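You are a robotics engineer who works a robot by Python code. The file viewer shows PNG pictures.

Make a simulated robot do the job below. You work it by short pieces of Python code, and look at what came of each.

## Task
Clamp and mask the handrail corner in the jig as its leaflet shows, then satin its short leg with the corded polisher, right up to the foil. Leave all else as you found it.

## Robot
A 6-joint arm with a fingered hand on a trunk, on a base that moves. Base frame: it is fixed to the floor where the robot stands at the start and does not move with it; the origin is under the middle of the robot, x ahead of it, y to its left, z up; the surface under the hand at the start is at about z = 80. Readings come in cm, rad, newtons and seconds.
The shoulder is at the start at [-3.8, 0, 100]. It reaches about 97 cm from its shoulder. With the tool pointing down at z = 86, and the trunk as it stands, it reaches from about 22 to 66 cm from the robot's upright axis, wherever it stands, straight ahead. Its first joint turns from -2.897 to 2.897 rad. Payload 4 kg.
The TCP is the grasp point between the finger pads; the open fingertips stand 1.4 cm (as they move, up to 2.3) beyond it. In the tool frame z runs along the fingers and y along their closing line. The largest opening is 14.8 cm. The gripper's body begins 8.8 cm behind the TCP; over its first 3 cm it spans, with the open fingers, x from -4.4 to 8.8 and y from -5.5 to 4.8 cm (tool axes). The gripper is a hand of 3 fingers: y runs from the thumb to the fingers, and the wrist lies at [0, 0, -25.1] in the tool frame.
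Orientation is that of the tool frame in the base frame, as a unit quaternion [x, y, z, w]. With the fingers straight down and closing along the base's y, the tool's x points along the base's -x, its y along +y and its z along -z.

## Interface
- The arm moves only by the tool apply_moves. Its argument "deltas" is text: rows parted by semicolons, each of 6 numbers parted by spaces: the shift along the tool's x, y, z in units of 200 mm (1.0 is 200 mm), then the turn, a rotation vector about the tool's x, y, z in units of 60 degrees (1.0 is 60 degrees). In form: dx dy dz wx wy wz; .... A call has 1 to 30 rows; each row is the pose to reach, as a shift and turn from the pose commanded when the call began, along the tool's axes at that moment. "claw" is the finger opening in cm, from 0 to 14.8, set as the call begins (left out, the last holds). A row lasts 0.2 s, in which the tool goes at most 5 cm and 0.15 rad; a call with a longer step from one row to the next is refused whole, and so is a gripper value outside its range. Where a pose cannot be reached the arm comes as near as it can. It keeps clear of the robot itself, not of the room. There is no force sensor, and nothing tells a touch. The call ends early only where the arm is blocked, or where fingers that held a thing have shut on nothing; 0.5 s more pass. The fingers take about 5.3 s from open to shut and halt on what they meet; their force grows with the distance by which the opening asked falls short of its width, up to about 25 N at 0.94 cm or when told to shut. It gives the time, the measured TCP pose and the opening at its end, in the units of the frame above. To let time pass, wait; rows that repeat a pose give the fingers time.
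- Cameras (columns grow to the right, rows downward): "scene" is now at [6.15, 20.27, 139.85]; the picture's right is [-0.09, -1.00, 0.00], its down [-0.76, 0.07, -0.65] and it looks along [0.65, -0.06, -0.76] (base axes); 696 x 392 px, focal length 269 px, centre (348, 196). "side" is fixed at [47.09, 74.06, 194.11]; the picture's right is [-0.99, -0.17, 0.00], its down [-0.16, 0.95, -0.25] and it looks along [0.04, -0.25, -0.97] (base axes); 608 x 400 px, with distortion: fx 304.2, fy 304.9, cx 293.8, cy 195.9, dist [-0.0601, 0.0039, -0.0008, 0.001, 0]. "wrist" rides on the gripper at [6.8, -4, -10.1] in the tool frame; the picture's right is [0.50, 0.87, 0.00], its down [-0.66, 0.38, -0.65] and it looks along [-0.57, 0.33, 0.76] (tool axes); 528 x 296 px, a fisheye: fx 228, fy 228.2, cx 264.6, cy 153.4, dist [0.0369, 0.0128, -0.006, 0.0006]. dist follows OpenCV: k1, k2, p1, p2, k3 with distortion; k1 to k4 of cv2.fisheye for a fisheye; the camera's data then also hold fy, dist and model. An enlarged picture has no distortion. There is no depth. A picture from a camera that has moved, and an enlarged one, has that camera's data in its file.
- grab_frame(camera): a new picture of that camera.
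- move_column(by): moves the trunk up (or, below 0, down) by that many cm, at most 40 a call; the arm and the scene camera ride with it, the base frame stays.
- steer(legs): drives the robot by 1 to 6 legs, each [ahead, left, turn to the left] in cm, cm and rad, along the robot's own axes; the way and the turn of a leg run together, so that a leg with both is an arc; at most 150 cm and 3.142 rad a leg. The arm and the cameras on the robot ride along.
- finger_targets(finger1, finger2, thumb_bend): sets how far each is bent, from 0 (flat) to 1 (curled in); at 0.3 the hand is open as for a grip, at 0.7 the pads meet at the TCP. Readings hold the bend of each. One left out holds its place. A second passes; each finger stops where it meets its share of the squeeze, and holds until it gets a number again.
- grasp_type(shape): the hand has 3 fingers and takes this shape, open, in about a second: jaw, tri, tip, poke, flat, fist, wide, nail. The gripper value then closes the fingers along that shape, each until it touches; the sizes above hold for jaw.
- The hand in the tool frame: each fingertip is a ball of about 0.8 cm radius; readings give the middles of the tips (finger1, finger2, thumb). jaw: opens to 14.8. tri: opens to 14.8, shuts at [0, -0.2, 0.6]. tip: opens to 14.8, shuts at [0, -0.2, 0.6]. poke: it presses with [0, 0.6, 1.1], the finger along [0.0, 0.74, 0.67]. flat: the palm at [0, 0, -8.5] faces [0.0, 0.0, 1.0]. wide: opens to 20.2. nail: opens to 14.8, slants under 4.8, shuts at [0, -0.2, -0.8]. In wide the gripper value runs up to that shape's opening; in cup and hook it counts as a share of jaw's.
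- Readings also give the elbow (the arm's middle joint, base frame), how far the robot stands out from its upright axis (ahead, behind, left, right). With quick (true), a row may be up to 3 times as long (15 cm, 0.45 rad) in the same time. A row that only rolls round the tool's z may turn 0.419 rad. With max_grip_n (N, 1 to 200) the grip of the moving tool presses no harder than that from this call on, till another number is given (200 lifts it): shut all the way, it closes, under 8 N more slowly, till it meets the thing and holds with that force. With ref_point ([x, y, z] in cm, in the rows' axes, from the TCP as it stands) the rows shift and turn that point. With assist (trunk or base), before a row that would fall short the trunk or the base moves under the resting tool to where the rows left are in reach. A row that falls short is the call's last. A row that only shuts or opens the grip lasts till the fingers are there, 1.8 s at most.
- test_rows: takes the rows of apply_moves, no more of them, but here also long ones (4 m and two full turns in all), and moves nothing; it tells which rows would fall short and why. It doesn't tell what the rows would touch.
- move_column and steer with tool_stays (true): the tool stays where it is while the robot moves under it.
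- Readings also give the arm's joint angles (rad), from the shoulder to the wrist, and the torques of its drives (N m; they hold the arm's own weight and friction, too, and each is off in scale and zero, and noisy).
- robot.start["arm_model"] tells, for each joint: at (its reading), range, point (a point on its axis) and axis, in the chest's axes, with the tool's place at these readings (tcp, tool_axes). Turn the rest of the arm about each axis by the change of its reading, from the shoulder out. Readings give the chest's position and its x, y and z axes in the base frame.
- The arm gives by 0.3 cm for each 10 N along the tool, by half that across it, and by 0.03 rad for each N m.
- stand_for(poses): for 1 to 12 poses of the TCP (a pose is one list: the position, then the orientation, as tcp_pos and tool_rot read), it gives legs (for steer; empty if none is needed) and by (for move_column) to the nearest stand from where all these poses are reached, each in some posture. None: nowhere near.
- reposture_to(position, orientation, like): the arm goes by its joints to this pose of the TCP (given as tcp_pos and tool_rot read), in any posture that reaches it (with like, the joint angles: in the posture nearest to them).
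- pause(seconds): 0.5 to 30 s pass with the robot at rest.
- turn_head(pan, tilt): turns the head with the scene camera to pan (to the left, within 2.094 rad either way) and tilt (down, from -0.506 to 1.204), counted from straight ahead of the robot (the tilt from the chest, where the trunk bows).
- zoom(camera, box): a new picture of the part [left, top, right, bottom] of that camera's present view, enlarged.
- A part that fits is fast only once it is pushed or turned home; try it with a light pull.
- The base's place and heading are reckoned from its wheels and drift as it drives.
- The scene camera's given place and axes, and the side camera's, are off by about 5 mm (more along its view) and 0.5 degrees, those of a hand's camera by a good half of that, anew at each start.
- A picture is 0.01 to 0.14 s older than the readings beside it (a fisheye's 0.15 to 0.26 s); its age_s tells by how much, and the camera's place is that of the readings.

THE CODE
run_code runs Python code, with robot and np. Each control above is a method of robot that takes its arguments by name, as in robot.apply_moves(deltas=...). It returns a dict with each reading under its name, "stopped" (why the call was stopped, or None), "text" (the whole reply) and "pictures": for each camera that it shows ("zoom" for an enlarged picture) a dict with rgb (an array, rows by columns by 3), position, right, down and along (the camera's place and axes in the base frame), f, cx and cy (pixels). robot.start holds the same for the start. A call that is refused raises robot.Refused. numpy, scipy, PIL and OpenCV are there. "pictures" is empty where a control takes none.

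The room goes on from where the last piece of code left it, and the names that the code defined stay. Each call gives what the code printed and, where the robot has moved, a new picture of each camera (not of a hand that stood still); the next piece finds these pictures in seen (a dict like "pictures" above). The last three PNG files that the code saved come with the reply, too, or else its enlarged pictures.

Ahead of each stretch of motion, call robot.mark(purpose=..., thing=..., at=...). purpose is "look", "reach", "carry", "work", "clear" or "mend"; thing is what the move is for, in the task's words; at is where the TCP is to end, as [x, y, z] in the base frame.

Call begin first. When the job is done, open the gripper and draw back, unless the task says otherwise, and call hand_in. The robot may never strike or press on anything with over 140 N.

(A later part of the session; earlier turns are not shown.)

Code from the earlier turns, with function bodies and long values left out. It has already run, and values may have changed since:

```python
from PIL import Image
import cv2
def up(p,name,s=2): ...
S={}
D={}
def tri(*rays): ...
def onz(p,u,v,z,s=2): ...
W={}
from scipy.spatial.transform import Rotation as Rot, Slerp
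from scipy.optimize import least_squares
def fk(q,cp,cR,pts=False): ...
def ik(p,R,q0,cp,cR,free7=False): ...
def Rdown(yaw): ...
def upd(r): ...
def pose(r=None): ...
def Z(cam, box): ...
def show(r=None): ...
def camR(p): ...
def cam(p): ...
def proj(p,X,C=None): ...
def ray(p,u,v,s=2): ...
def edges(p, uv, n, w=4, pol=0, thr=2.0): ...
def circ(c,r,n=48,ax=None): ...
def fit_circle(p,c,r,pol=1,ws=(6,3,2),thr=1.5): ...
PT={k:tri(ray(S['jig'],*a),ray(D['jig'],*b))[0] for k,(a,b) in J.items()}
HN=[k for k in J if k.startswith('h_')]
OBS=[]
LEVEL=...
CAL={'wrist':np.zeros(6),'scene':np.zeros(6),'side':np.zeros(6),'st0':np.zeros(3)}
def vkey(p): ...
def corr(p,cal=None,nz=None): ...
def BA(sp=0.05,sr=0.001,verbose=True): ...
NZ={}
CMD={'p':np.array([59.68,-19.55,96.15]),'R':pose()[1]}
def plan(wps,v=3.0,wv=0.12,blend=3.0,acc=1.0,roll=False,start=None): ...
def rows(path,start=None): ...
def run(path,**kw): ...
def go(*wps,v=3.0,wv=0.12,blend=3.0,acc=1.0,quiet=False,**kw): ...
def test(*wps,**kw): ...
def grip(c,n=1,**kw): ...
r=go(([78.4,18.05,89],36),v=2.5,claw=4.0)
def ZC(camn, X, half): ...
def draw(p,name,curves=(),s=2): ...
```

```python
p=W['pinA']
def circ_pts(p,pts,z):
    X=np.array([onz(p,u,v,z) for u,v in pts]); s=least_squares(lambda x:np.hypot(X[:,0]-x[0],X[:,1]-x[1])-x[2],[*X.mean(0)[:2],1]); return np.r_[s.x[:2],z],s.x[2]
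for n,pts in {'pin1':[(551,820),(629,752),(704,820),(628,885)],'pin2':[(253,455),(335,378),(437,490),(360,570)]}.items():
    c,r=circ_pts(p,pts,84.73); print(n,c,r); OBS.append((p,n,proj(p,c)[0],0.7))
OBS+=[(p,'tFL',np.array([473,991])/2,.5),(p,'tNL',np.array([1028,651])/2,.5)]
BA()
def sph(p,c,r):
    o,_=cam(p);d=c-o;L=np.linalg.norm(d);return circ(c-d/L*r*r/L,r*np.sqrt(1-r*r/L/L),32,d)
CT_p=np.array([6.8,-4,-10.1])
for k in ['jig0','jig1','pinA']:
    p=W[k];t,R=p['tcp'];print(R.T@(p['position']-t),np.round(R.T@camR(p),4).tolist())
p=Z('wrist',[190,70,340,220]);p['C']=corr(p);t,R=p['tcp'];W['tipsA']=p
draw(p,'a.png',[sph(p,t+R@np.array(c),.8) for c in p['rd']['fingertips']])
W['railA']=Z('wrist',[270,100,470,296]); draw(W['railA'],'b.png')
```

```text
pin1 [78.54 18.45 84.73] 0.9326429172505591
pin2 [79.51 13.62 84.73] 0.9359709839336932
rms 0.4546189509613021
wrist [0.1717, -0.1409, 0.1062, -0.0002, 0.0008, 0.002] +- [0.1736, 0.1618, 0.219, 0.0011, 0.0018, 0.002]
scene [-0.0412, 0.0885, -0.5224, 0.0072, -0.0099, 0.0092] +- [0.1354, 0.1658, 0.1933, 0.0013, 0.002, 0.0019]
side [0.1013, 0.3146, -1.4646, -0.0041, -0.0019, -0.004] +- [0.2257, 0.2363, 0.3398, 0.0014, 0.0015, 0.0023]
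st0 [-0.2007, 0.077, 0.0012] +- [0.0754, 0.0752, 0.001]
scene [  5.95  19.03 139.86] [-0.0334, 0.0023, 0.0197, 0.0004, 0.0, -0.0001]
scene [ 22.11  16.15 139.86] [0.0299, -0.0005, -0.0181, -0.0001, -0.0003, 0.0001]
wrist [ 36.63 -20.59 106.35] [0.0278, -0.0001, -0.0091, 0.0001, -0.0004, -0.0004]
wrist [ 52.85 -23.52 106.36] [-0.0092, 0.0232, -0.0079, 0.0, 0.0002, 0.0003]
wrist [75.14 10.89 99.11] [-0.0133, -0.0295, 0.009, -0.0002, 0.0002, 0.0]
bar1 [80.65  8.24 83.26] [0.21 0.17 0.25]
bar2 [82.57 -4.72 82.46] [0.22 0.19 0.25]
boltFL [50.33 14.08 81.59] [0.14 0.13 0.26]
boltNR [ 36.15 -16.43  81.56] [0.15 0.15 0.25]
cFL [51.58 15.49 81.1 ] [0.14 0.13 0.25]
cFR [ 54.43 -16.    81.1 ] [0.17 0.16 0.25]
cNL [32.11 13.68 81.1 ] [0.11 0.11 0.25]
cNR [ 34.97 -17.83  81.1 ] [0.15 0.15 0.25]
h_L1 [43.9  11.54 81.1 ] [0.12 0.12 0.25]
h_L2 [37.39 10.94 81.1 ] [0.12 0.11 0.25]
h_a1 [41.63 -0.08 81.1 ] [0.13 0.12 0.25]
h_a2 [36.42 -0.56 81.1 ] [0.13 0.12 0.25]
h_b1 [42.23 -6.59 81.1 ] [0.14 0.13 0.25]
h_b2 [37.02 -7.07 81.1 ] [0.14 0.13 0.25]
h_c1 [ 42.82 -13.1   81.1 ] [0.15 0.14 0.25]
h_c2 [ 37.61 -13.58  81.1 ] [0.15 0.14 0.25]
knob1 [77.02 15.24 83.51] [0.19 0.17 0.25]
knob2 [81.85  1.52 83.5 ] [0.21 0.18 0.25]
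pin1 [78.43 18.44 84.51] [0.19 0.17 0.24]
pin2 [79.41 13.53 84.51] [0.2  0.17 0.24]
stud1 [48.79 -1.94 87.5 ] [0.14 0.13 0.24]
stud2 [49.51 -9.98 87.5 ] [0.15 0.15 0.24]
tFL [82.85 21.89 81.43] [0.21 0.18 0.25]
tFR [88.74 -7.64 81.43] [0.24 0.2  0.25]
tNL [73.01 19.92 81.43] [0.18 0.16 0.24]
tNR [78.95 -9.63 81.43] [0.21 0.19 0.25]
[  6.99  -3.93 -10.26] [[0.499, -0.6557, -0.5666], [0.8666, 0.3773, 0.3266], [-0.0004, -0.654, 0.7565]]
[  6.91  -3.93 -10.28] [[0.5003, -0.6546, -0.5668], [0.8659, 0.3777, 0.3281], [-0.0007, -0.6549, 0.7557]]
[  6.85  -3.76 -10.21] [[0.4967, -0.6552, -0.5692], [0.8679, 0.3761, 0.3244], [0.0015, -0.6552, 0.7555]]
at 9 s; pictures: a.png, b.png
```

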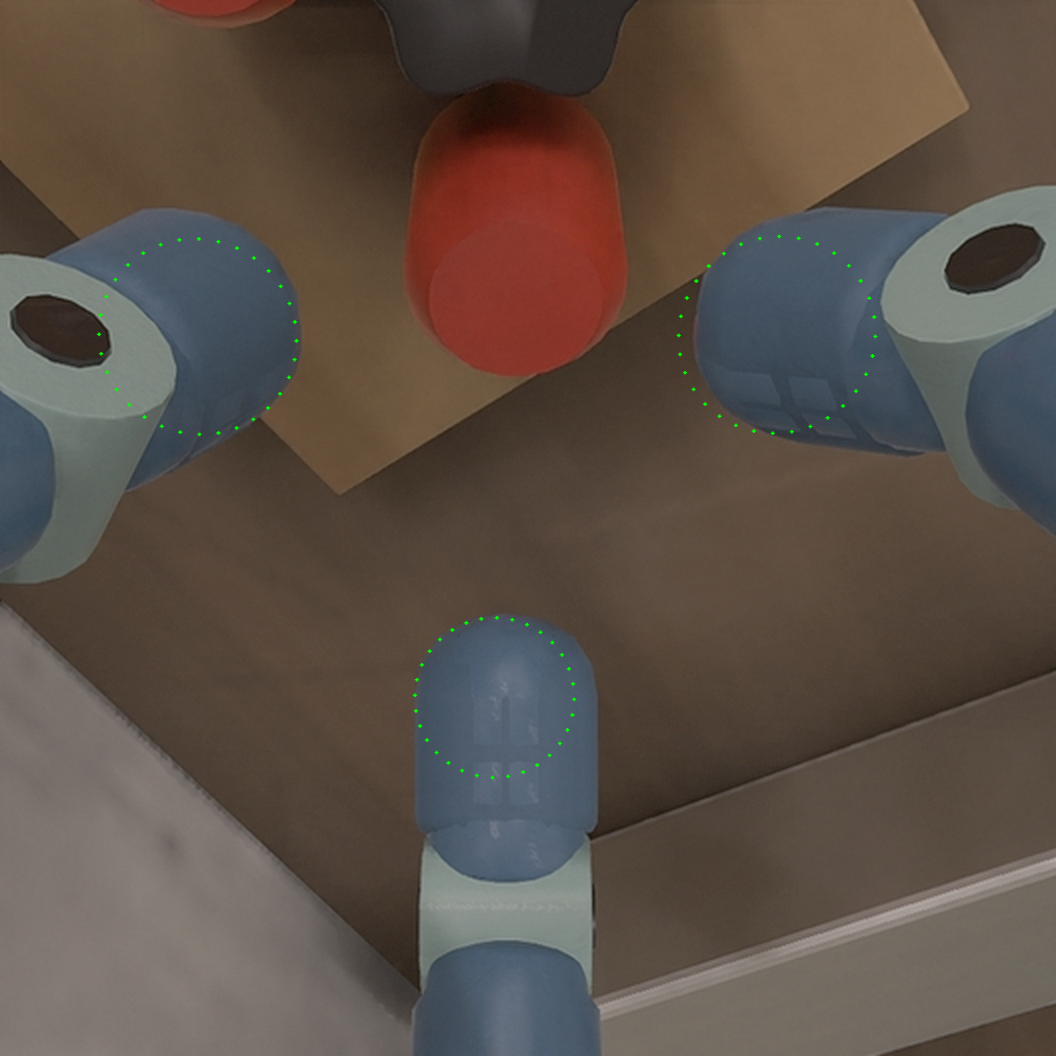

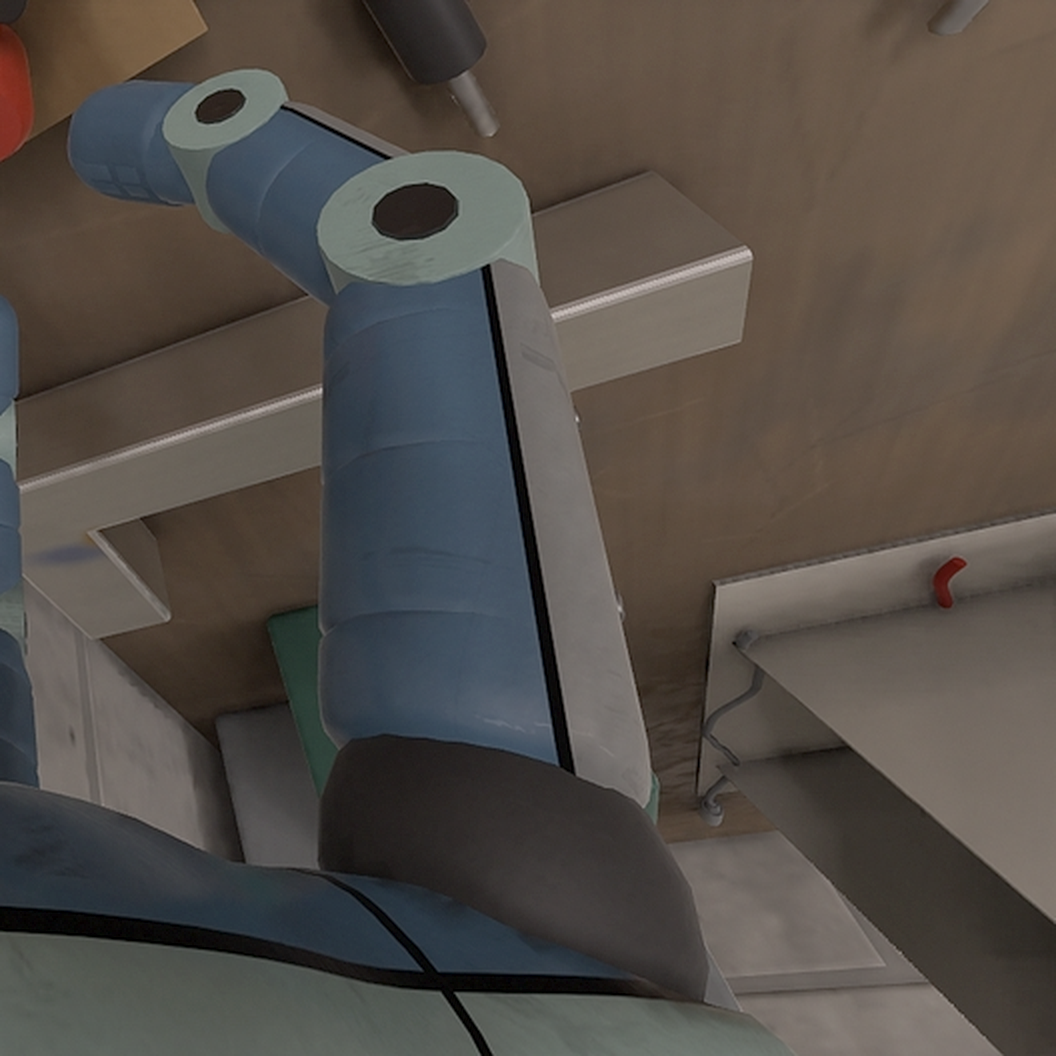

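```python
robot.mark(purpose="reach", thing="red pin", at=[78.46,18.5,84.1])
go(([78.46,18.5,86.5],38),([78.46,18.5,84.1],38),v=1.5,acc=0.6,claw=3.4)
grip(0,1,max_grip_n=15)
p=Z('wrist',[190,70,340,220]);p['C']=corr(p);draw(p,'a.png')
draw(ZC('scene',[78.4,18,85],58),'b.png')
```

```text
t 10.7 tcp [78.46 18.51 83.96] yaw 38.17 zax [0.0, 0.0, -1.0] w 3.38 stopped None
  q [-0.328, 0.909, 0.0, 0.717, -0.065, 1.33, -1.897] tau [-1.5, -27.14, -0.49, -7.36, 0.03, -0.07, 0.17] 
  bend [0.61, 0.61, 0.61] tips [[2.03, 1.22, 0.64], [-2.08, 1.16, 0.62], [0.09, -2.44, 0.63]] chest [9.52, -2.91, 100.6]
  meas-cmd [ 0.    0.01 -0.14] [0.0, 0.0, 0.003]
t 12.1 tcp [78.47 18.51 83.96] yaw 38.17 zax [0.0, 0.0, -1.0] w 2.12 stopped None
  q [-0.328, 0.908, 0.0, 0.719, -0.065, 1.328, -1.897] tau [-1.79, -27.24, -0.49, -7.72, 0.03, 0.03, 0.12] 
  bend [0.64, 0.66, 0.64] tips [[1.61, 1.02, 0.62], [-1.36, 0.75, 0.53], [0.02, -1.86, 0.64]] chest [9.52, -2.9, 100.6]
at 12 s; pictures: scene, wrist, side, a.png, b.png
```

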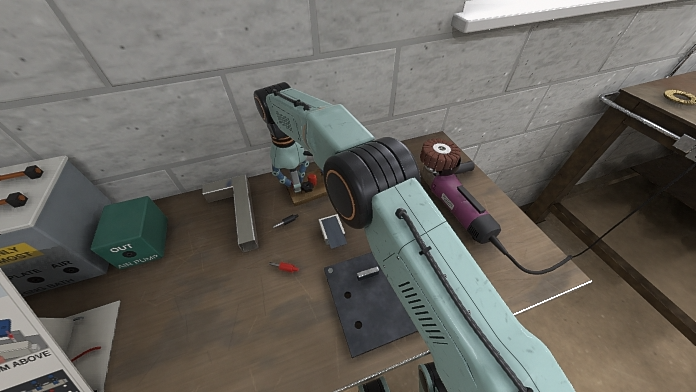

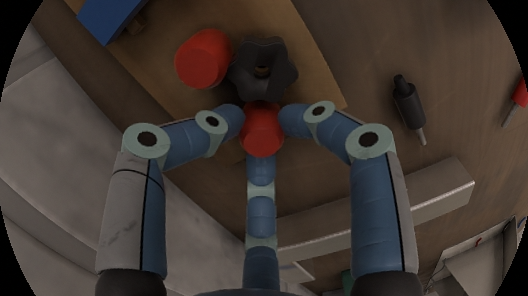

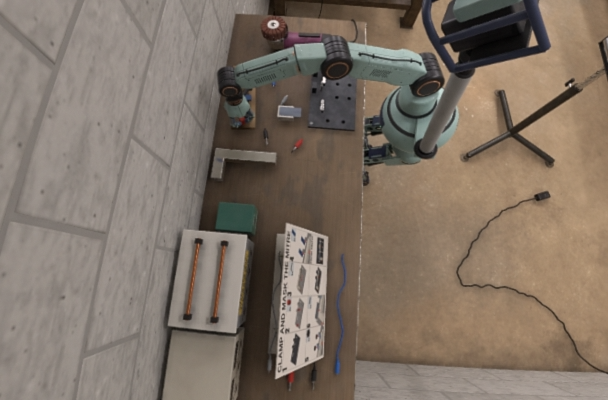

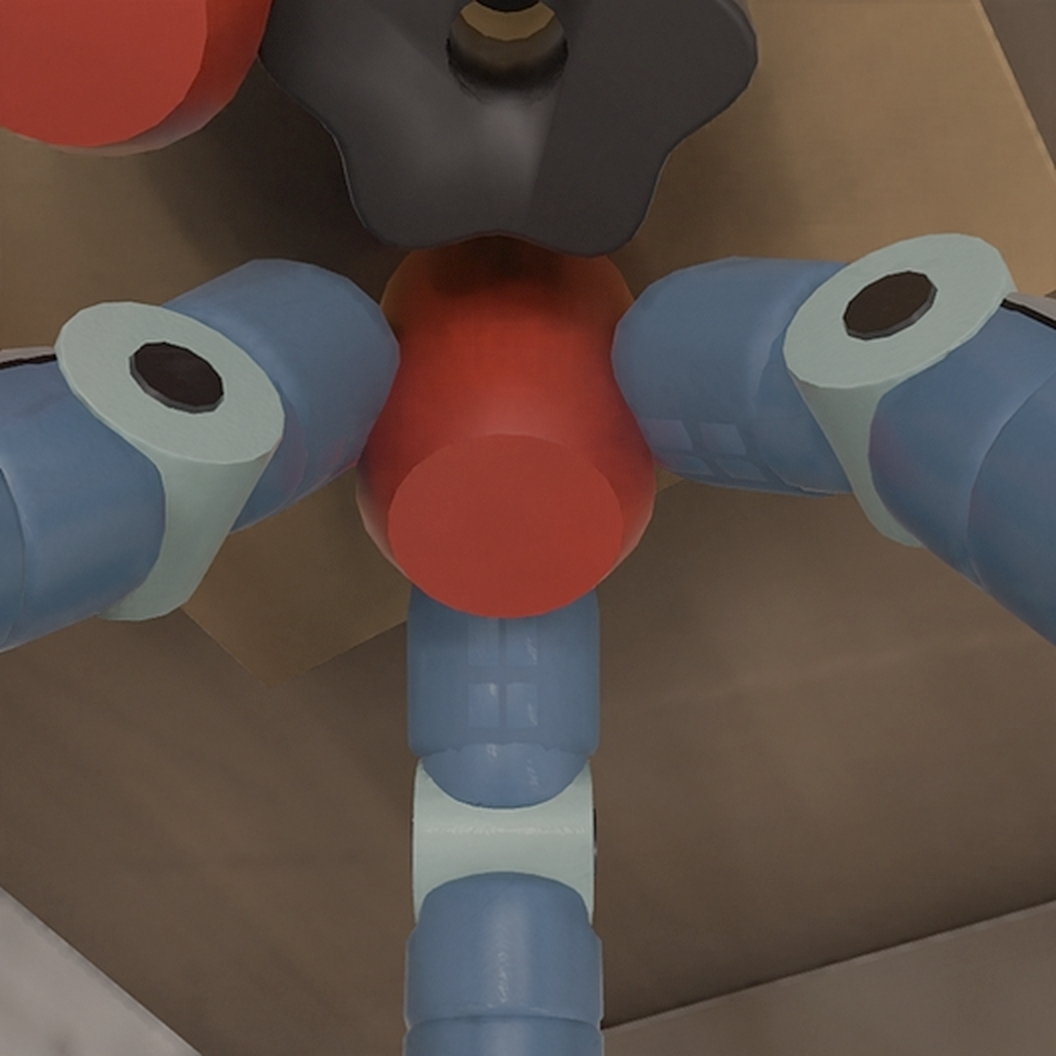

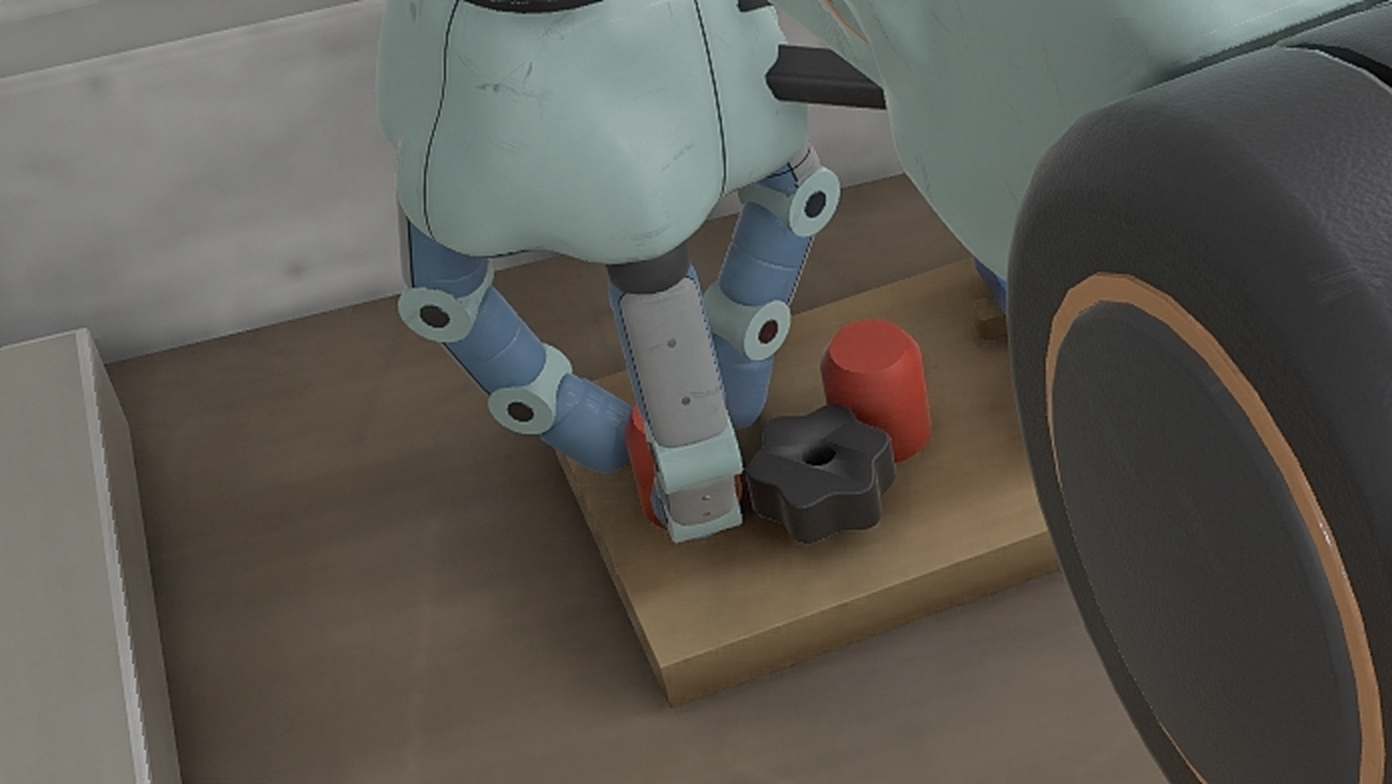

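```python
W['pinB']=p
c,r=circ_pts(p,[(388,525),(505,433),(623,525),(506,616)],84.51);print(c,r);OBS.append((p,'pin1',proj(p,c)[0],1.5));OBS.append((p,'tFL',np.array([276,685])/2,1.0))
W['pinB2']=Z('wrist',[165,10,365,210])
robot.mark(purpose="carry", thing="red pin", at=[37.4,10.94,83.7])
wp=[([78.46,18.5,91],38),([37.4,10.94,90.5],0),([37.4,10.94,86.2],0)]
print(test(*wp))
go(*wp,v=3,blend=4)
W['L2a']=Z('wrist',[150,0,380,230]); draw(W['L2a'],'a.png')
draw(ZC('side',[37.4,10.9,84],50),'b.png');draw(ZC('scene',[37.4,10.9,84],58),'c.png')
```

```text
[78.3  18.23 84.51] 0.9556958543613354
every row is in reach
fingertips at the last pose, as now bent (base frame): [[35.8, 11.9, 85.6], [38.8, 11.7, 85.7], [37.4, 9.1, 85.6]]
t 16.8 tcp [37.62 11.03 86.13] yaw 0.00 zax [-0.004, -0.004, -1.0] w 2.1 stopped None
  q [-0.553, -0.122, 0.0, 2.475, -0.176, 0.632, -0.881] tau [-0.09, -7.44, -0.63, -5.35, -0.02, 0.01, 0.17] 
  bend [0.64, 0.66, 0.64] tips [[1.61, 1.02, 0.62], [-1.3, 0.84, 0.47], [0.02, -1.86, 0.64]] chest [9.52, -2.91, 100.6]
  meas-cmd [ 0.22  0.09 -0.07] [-0.004, 0.004, 0.0]
at 17 s; pictures: scene, wrist, side, a.png, b.png, c.png
```

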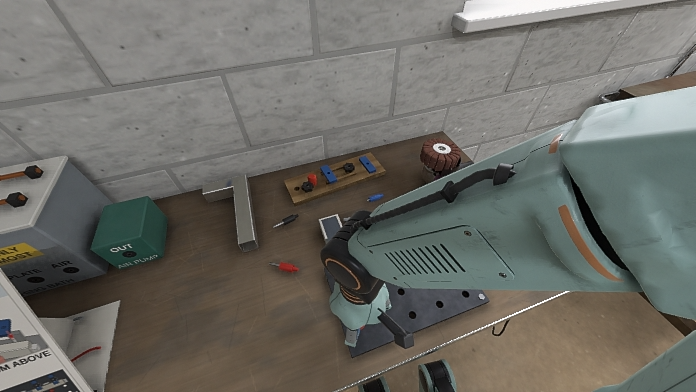

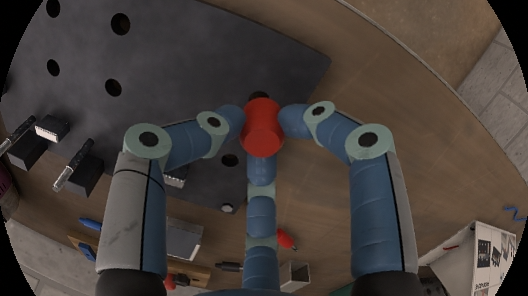

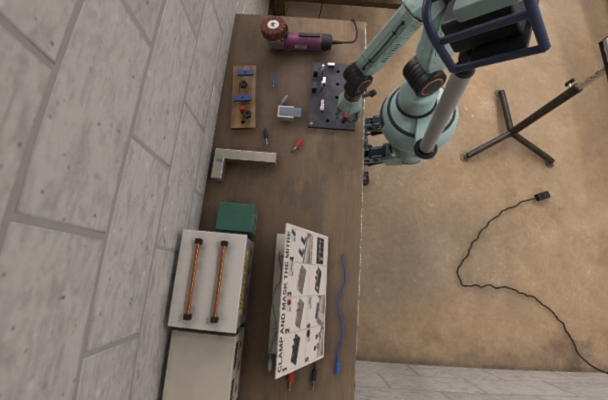

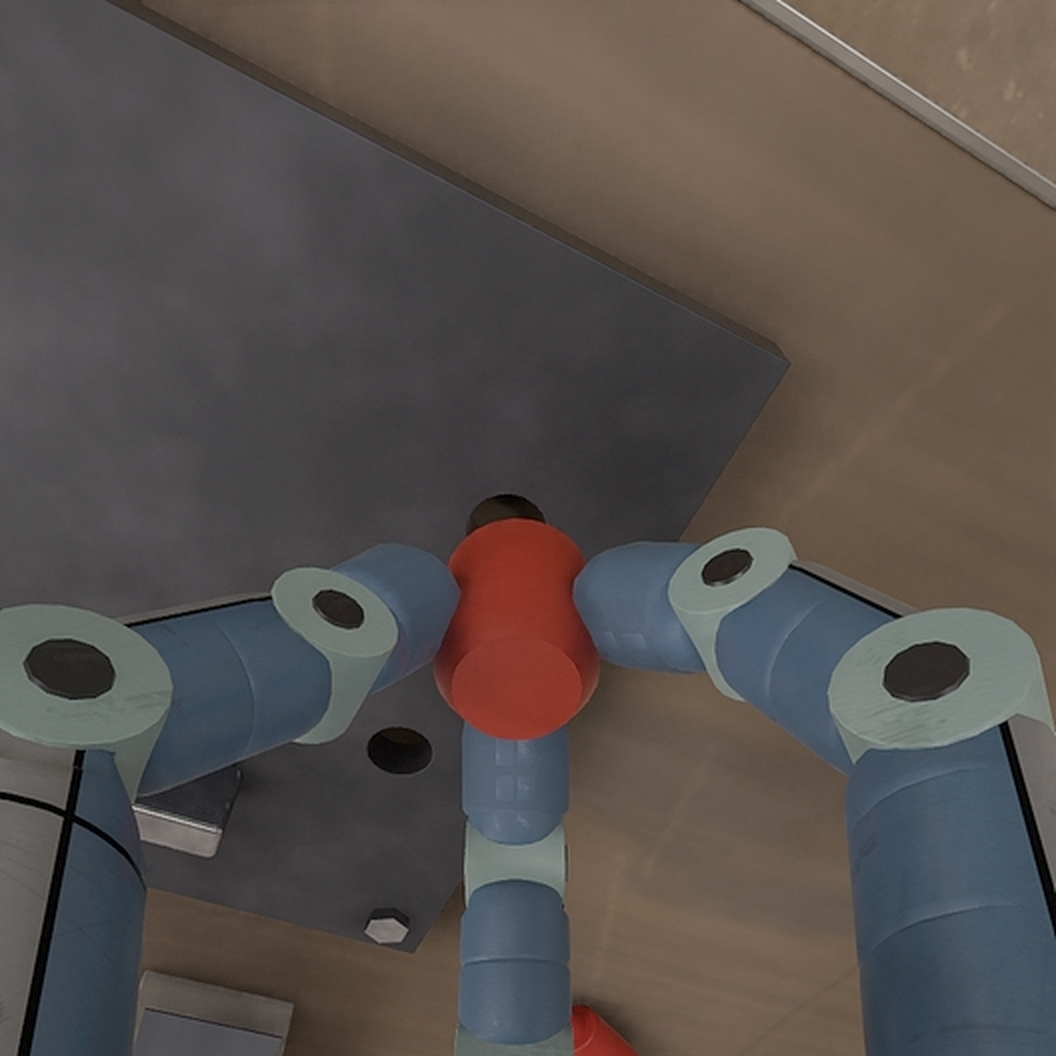

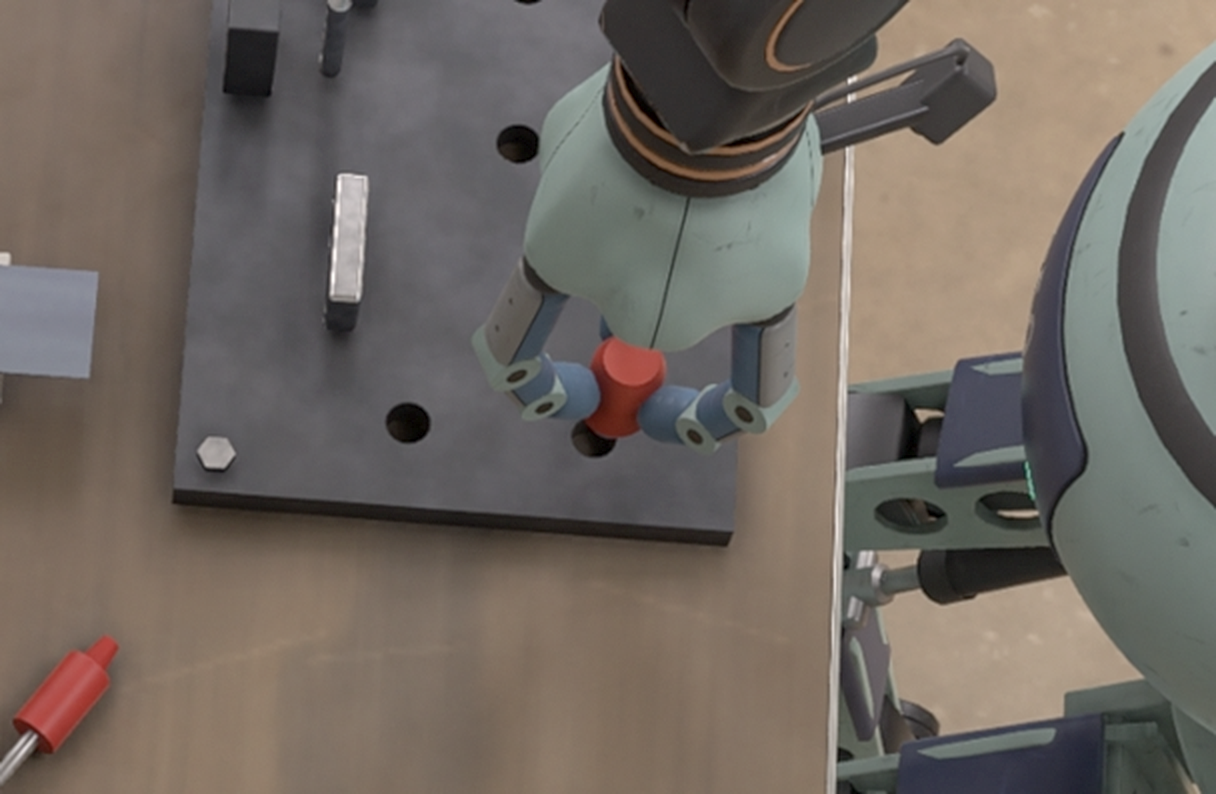

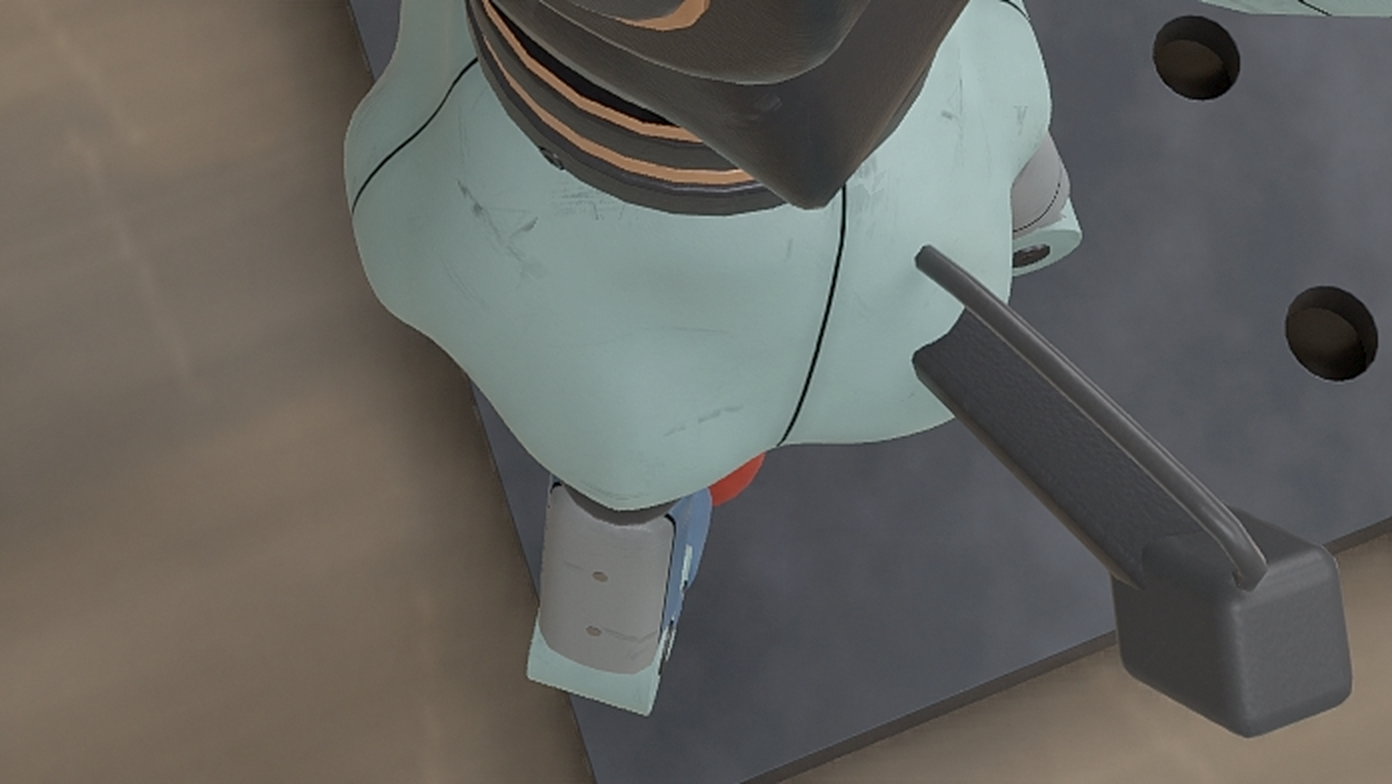

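```python
def add_holes(p,names=HN,ws=(14,6,3,2),minfr=0.8):
    for n in names:
        uv=proj(p,PT[n])[0];h,w=p['rgb'].shape[:2]
        if not(10<uv[0]<w-10 and 10<uv[1]<h-10) or ((PT[n]-cam(p)[0])@cam(p)[1])[2]<=0: continue
        o=fit_circle(p,PT[n],0.79,ws=ws)
        if o and o[3]>=minfr and abs(o[1]-.79)<.04: OBS.append((p,n,o[2],0.2)); print(n,o[0]-PT[n],round(o[1],3),o[3])
W['L2a']['C']=corr(W['L2a'])
W['L2b']=Z('wrist',[30,0,170,110]);W['L2b']['C']=corr(W['L2b'])
W['L2c']=Z('wrist',[0,110,110,270]);W['L2c']['C']=corr(W['L2c'])
add_holes(W['L2a']);add_holes(W['L2b'])
OBS+=[(W['L2a'],'cNL',np.array([790.5,364])/2,.5),(W['L2a'],'cFL',np.array([414,953.5])/2,.5),(W['L2a'],'boltFL',np.array([386.5,930])/2,.7)]
W['L2p']=Z('wrist',[215,80,305,170]);W['L2p']['C']=corr(W['L2p'])
D['L2p']=ZC('side',[37.4,10.9,84],50)
draw(W['L2b'],'a.png');draw(W['L2c'],'b.png');draw(W['L2p'],'c.png')
```

```text
h_L1 [ 0.3  -0.09  0.  ] 0.806 1.0
h_a1 [ 0.3  -0.27  0.  ] 0.821 1.0
h_a2 [ 0.22 -0.29  0.  ] 0.821 1.0
h_b1 [ 0.33 -0.38  0.  ] 0.821 1.0
h_b2 [ 0.24 -0.39  0.  ] 0.822 1.0
h_c1 [ 0.35 -0.5   0.  ] 0.817 0.8125
at 17 s; pictures: a.png, b.png, c.png
```

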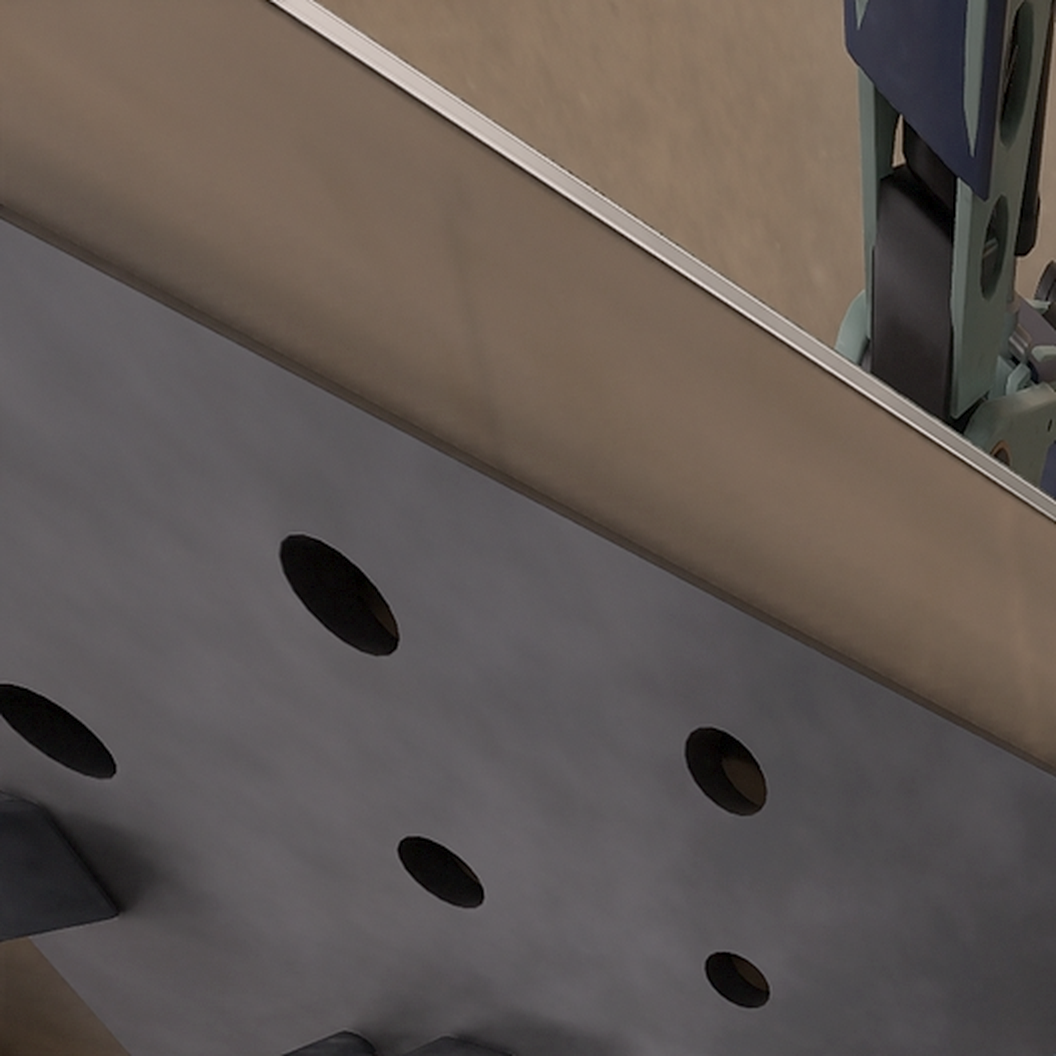

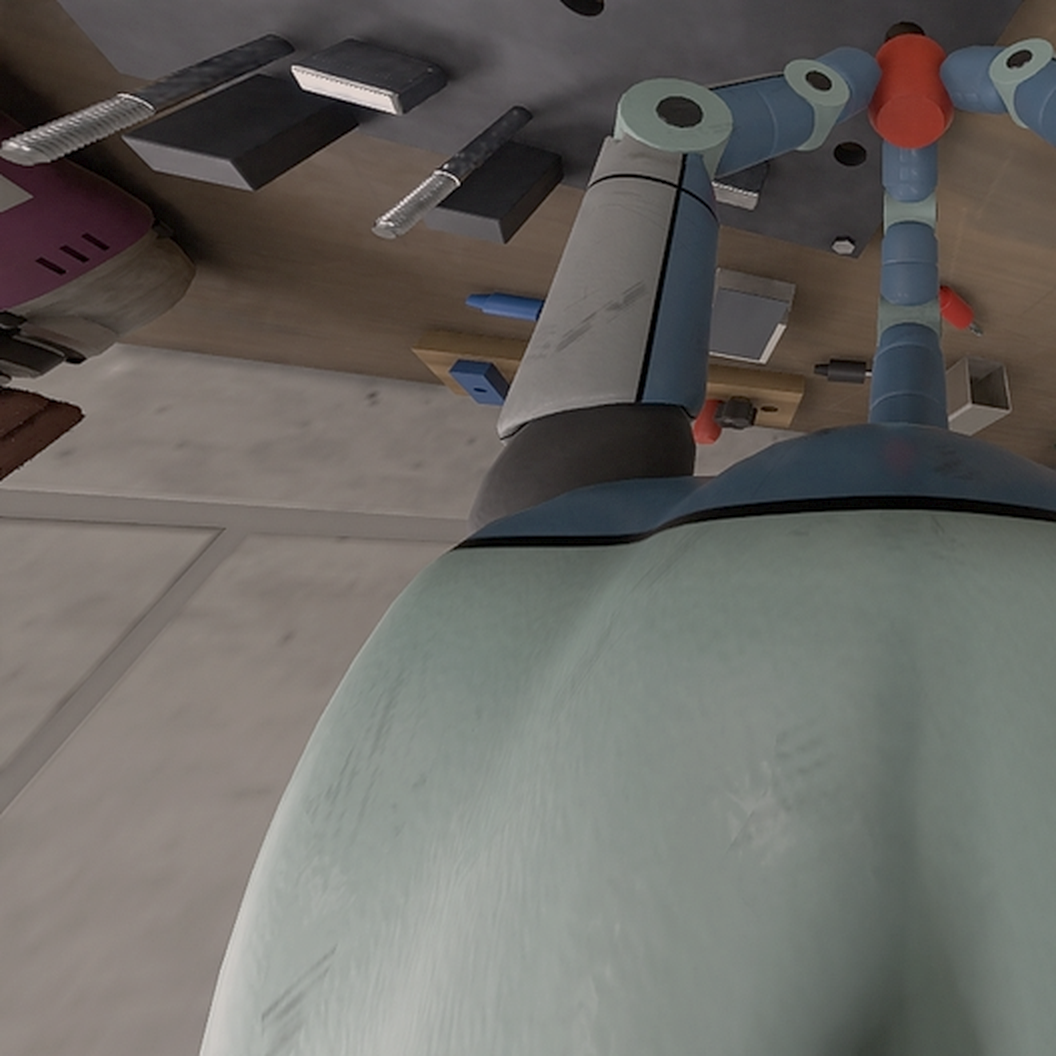

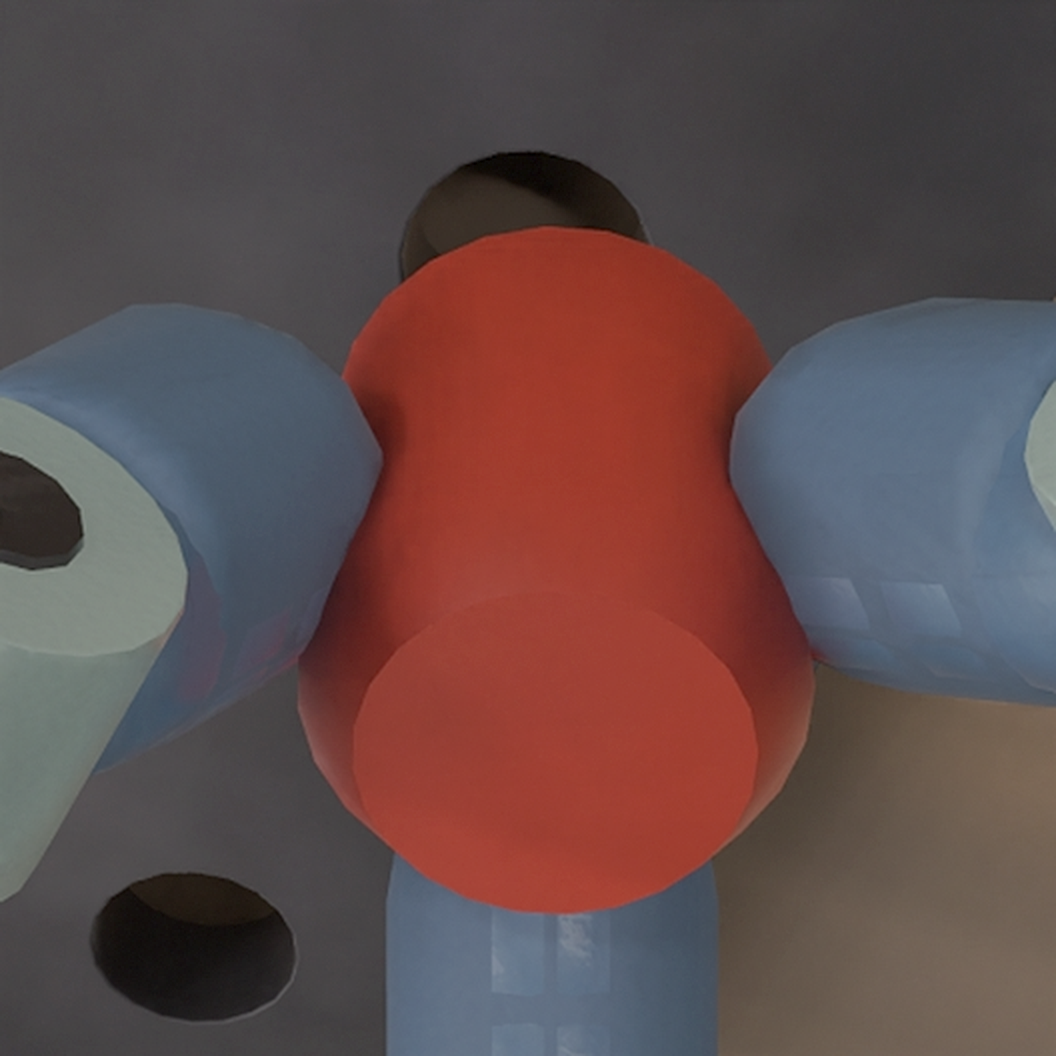

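```python
add_holes(W['L2p'],['h_L1'],ws=(25,10,4,2))
OBS+=[(W['L2c'],'stud1',np.array([386,231])/2,.7),(W['L2c'],'stud2',np.array([17,155])/2,1.0),(W['L2c'],'bar2',np.array([479,389.5])/2,.5),(W['L2c'],'tNL',np.array([804,392])/2,.7)]
BA(0.12,0.003)
from scipy.spatial import ConvexHull
def normals(uv):
    t=np.roll(uv,-1,0)-np.roll(uv,1,0); t/=np.linalg.norm(t,axis=1)[:,None]+1e-9; n=np.c_[t[:,1],-t[:,0]]
    return n if ((uv-uv.mean(0))*n).sum()>0 else -n
def efit(x0,model,select,pics,free=None,ws=(12,6,3,2),prior=None,thr=1.5,fs=.5):
    # model(x)-> Nx3 ; select(p,x,uv)-> list of (indices, normals, pol)
    x=np.array(x0,float);free=list(range(len(x))) if free is None else list(free)
    for w in ws:
        M=[]
        for p in pics:
            uv=proj(p,model(x))
            for ii,n,pol in select(p,x,uv):
                if len(ii)==0: continue
                off,ok=edges(p,uv[ii],n,w,pol,thr); M.append((p,ii[ok],n[ok],(uv[ii]+off[:,None]*n)[ok]))
        def f(y):
            z=x.copy();z[free]=y;X=model(z)
            r=[((proj(p,X[ii])-m)*n).sum(1) for p,ii,n,m in M if len(ii)]
            r=np.concatenate(r);s=max(fs,w/6);r=np.sign(r)*s*np.sqrt(np.log1p((r/s)**2))
            return r if prior is None else np.r_[r,prior(z)]
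        s=least_squares(f,x[free],x_scale='jac');x[free]=s.x
    sd=np.zeros(len(x));sd[free]=np.sqrt(np.diag(np.linalg.pinv(s.jac.T@s.jac)))*.7
    return x,sd,(len(s.fun),round(float(np.mean(np.abs(s.fun)<.5)),2))
def pin_model(x):
    # shoulder centre, tilt x,y, R, rt, H, hc
    a=np.array([x[3],x[4],1.]);a/=np.linalg.norm(a);c=x[:3]
    return np.r_[circ(c,x[5],64,a),circ(c+a*(x[7]-x[8]),x[5],64,a),circ(c+a*x[7],x[6],64,a)]
def pin_sel(p,x,uv):
    hv=ConvexHull(uv).vertices;n=np.concatenate([normals(uv[k*64:k*64+64]) for k in range(3)])
    top=np.setdiff1d(np.arange(128,192),hv)
    return [(hv,n[hv],[-1,.5,.5]),(top,n[top],0)]
xp,sd,q=efit([37.2,11,83.6,0,0,1.22,.94,3.05,.55],pin_model,pin_sel,[W['L2p'],D['L2p']],ws=(25,12,6,3,2),prior=lambda z:np.r_[(z[7]-3.05)/.1,z[3:5]/.05,(z[8]-.55)/.1],thr=1.0)
print(np.round(xp,3).tolist(),np.round(sd,3).tolist(),q,PT['h_L2'])
draw(W['L2p'],'a.png',[pin_model(xp),circ(PT['h_L2'],.8)]);draw(D['L2p'],'b.png',[pin_model(xp)[::4],circ(PT['h_L2'],.8,16)])
```

```text
h_L1 [ 0.3  -0.09  0.  ] 0.816 0.9791666666666666
rms 0.43659184461777023
wrist [0.1525, -0.0885, 0.1207, -0.0001, 0.0014, 0.0021] +- [0.1569, 0.1655, 0.2169, 0.0017, 0.0021, 0.0021]
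scene [0.0334, -0.0117, -0.2758, 0.0062, -0.0088, 0.0076] +- [0.172, 0.1834, 0.2378, 0.0022, 0.0026, 0.0026]
side [0.1264, 0.0622, -0.9571, -0.0037, -0.0019, -0.0049] +- [0.2277, 0.2249, 0.3396, 0.0014, 0.0014, 0.0022]
st0 [-0.101, 0.0416, 0.0017] +- [0.1107, 0.1234, 0.0021]
scene [  5.95  19.03 139.86] [-0.0447, -0.0098, 0.0353, 0.0017, -0.0009, -0.0003]
scene [ 22.11  16.15 139.86] [0.0377, 0.0075, -0.026, 0.0007, -0.0013, 0.0003]
wrist [30.65  7.04 96.53] [0.0107, 0.0306, -0.1517, 0.001, 0.0006, -0.0011]
wrist [ 36.63 -20.59 106.35] [0.0285, 0.0165, -0.0127, 0.0003, -0.0006, -0.0004]
wrist [ 52.85 -23.52 106.36] [0.0272, 0.0556, -0.0082, -0.0001, 0.0002, 0.0007]
wrist [75.14 10.89 99.11] [-0.075, -0.1459, 0.0512, -0.0014, 0.0015, 0.0005]
wrist [75.51 11.21 94.22] [0.0246, 0.0364, 0.0859, 0.0012, -0.0011, -0.0001]
bar1 [80.58  8.16 83.39] [0.19 0.18 0.24]
bar2 [82.49 -4.75 82.61] [0.21 0.19 0.24]
boltFL [50.42 13.94 81.66] [0.16 0.15 0.24]
boltNR [ 36.3  -16.43  81.72] [0.18 0.18 0.24]
cFL [51.63 15.35 81.25] [0.15 0.15 0.23]
cFR [ 54.49 -15.99  81.25] [0.19 0.18 0.23]
cNL [32.25 13.54 81.25] [0.15 0.14 0.23]
cNR [ 35.13 -17.83  81.25] [0.19 0.18 0.23]
h_L1 [44.   11.42 81.25] [0.15 0.14 0.23]
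h_L2 [37.52 10.82 81.25] [0.15 0.14 0.23]
h_a1 [41.75 -0.15 81.25] [0.16 0.15 0.23]
h_a2 [36.56 -0.63 81.25] [0.16 0.15 0.23]
h_b1 [42.35 -6.63 81.25] [0.17 0.16 0.23]
h_b2 [37.16 -7.11 81.25] [0.17 0.16 0.23]
h_c1 [ 42.94 -13.12  81.25] [0.18 0.17 0.23]
h_c2 [ 37.75 -13.6   81.25] [0.18 0.17 0.23]
knob1 [76.96 15.12 83.64] [0.18 0.17 0.24]
knob2 [81.77  1.47 83.62] [0.2  0.19 0.24]
pin1 [78.35 18.31 84.63] [0.18 0.17 0.23]
pin2 [79.33 13.42 84.63] [0.18 0.17 0.23]
stud1 [48.88 -2.   87.61] [0.17 0.16 0.23]
stud2 [ 49.6  -10.    87.61] [0.17 0.17 0.23]
tFL [82.74 21.74 81.56] [0.19 0.18 0.24]
tFR [88.64 -7.65 81.56] [0.22 0.21 0.24]
tNL [72.95 19.78 81.56] [0.17 0.17 0.24]
tNR [78.91 -9.63 81.56] [0.2  0.2  0.24]
[37.159, 10.877, 83.745, -0.013, -0.009, 1.249, 0.951, 3.023, 0.501] [0.007, 0.005, 0.014, 0.003, 0.002, 0.003, 0.002, 0.014, 0.011] (219, 0.8) [37.52 10.82 81.25]
at 17 s; pictures: a.png, b.png
```

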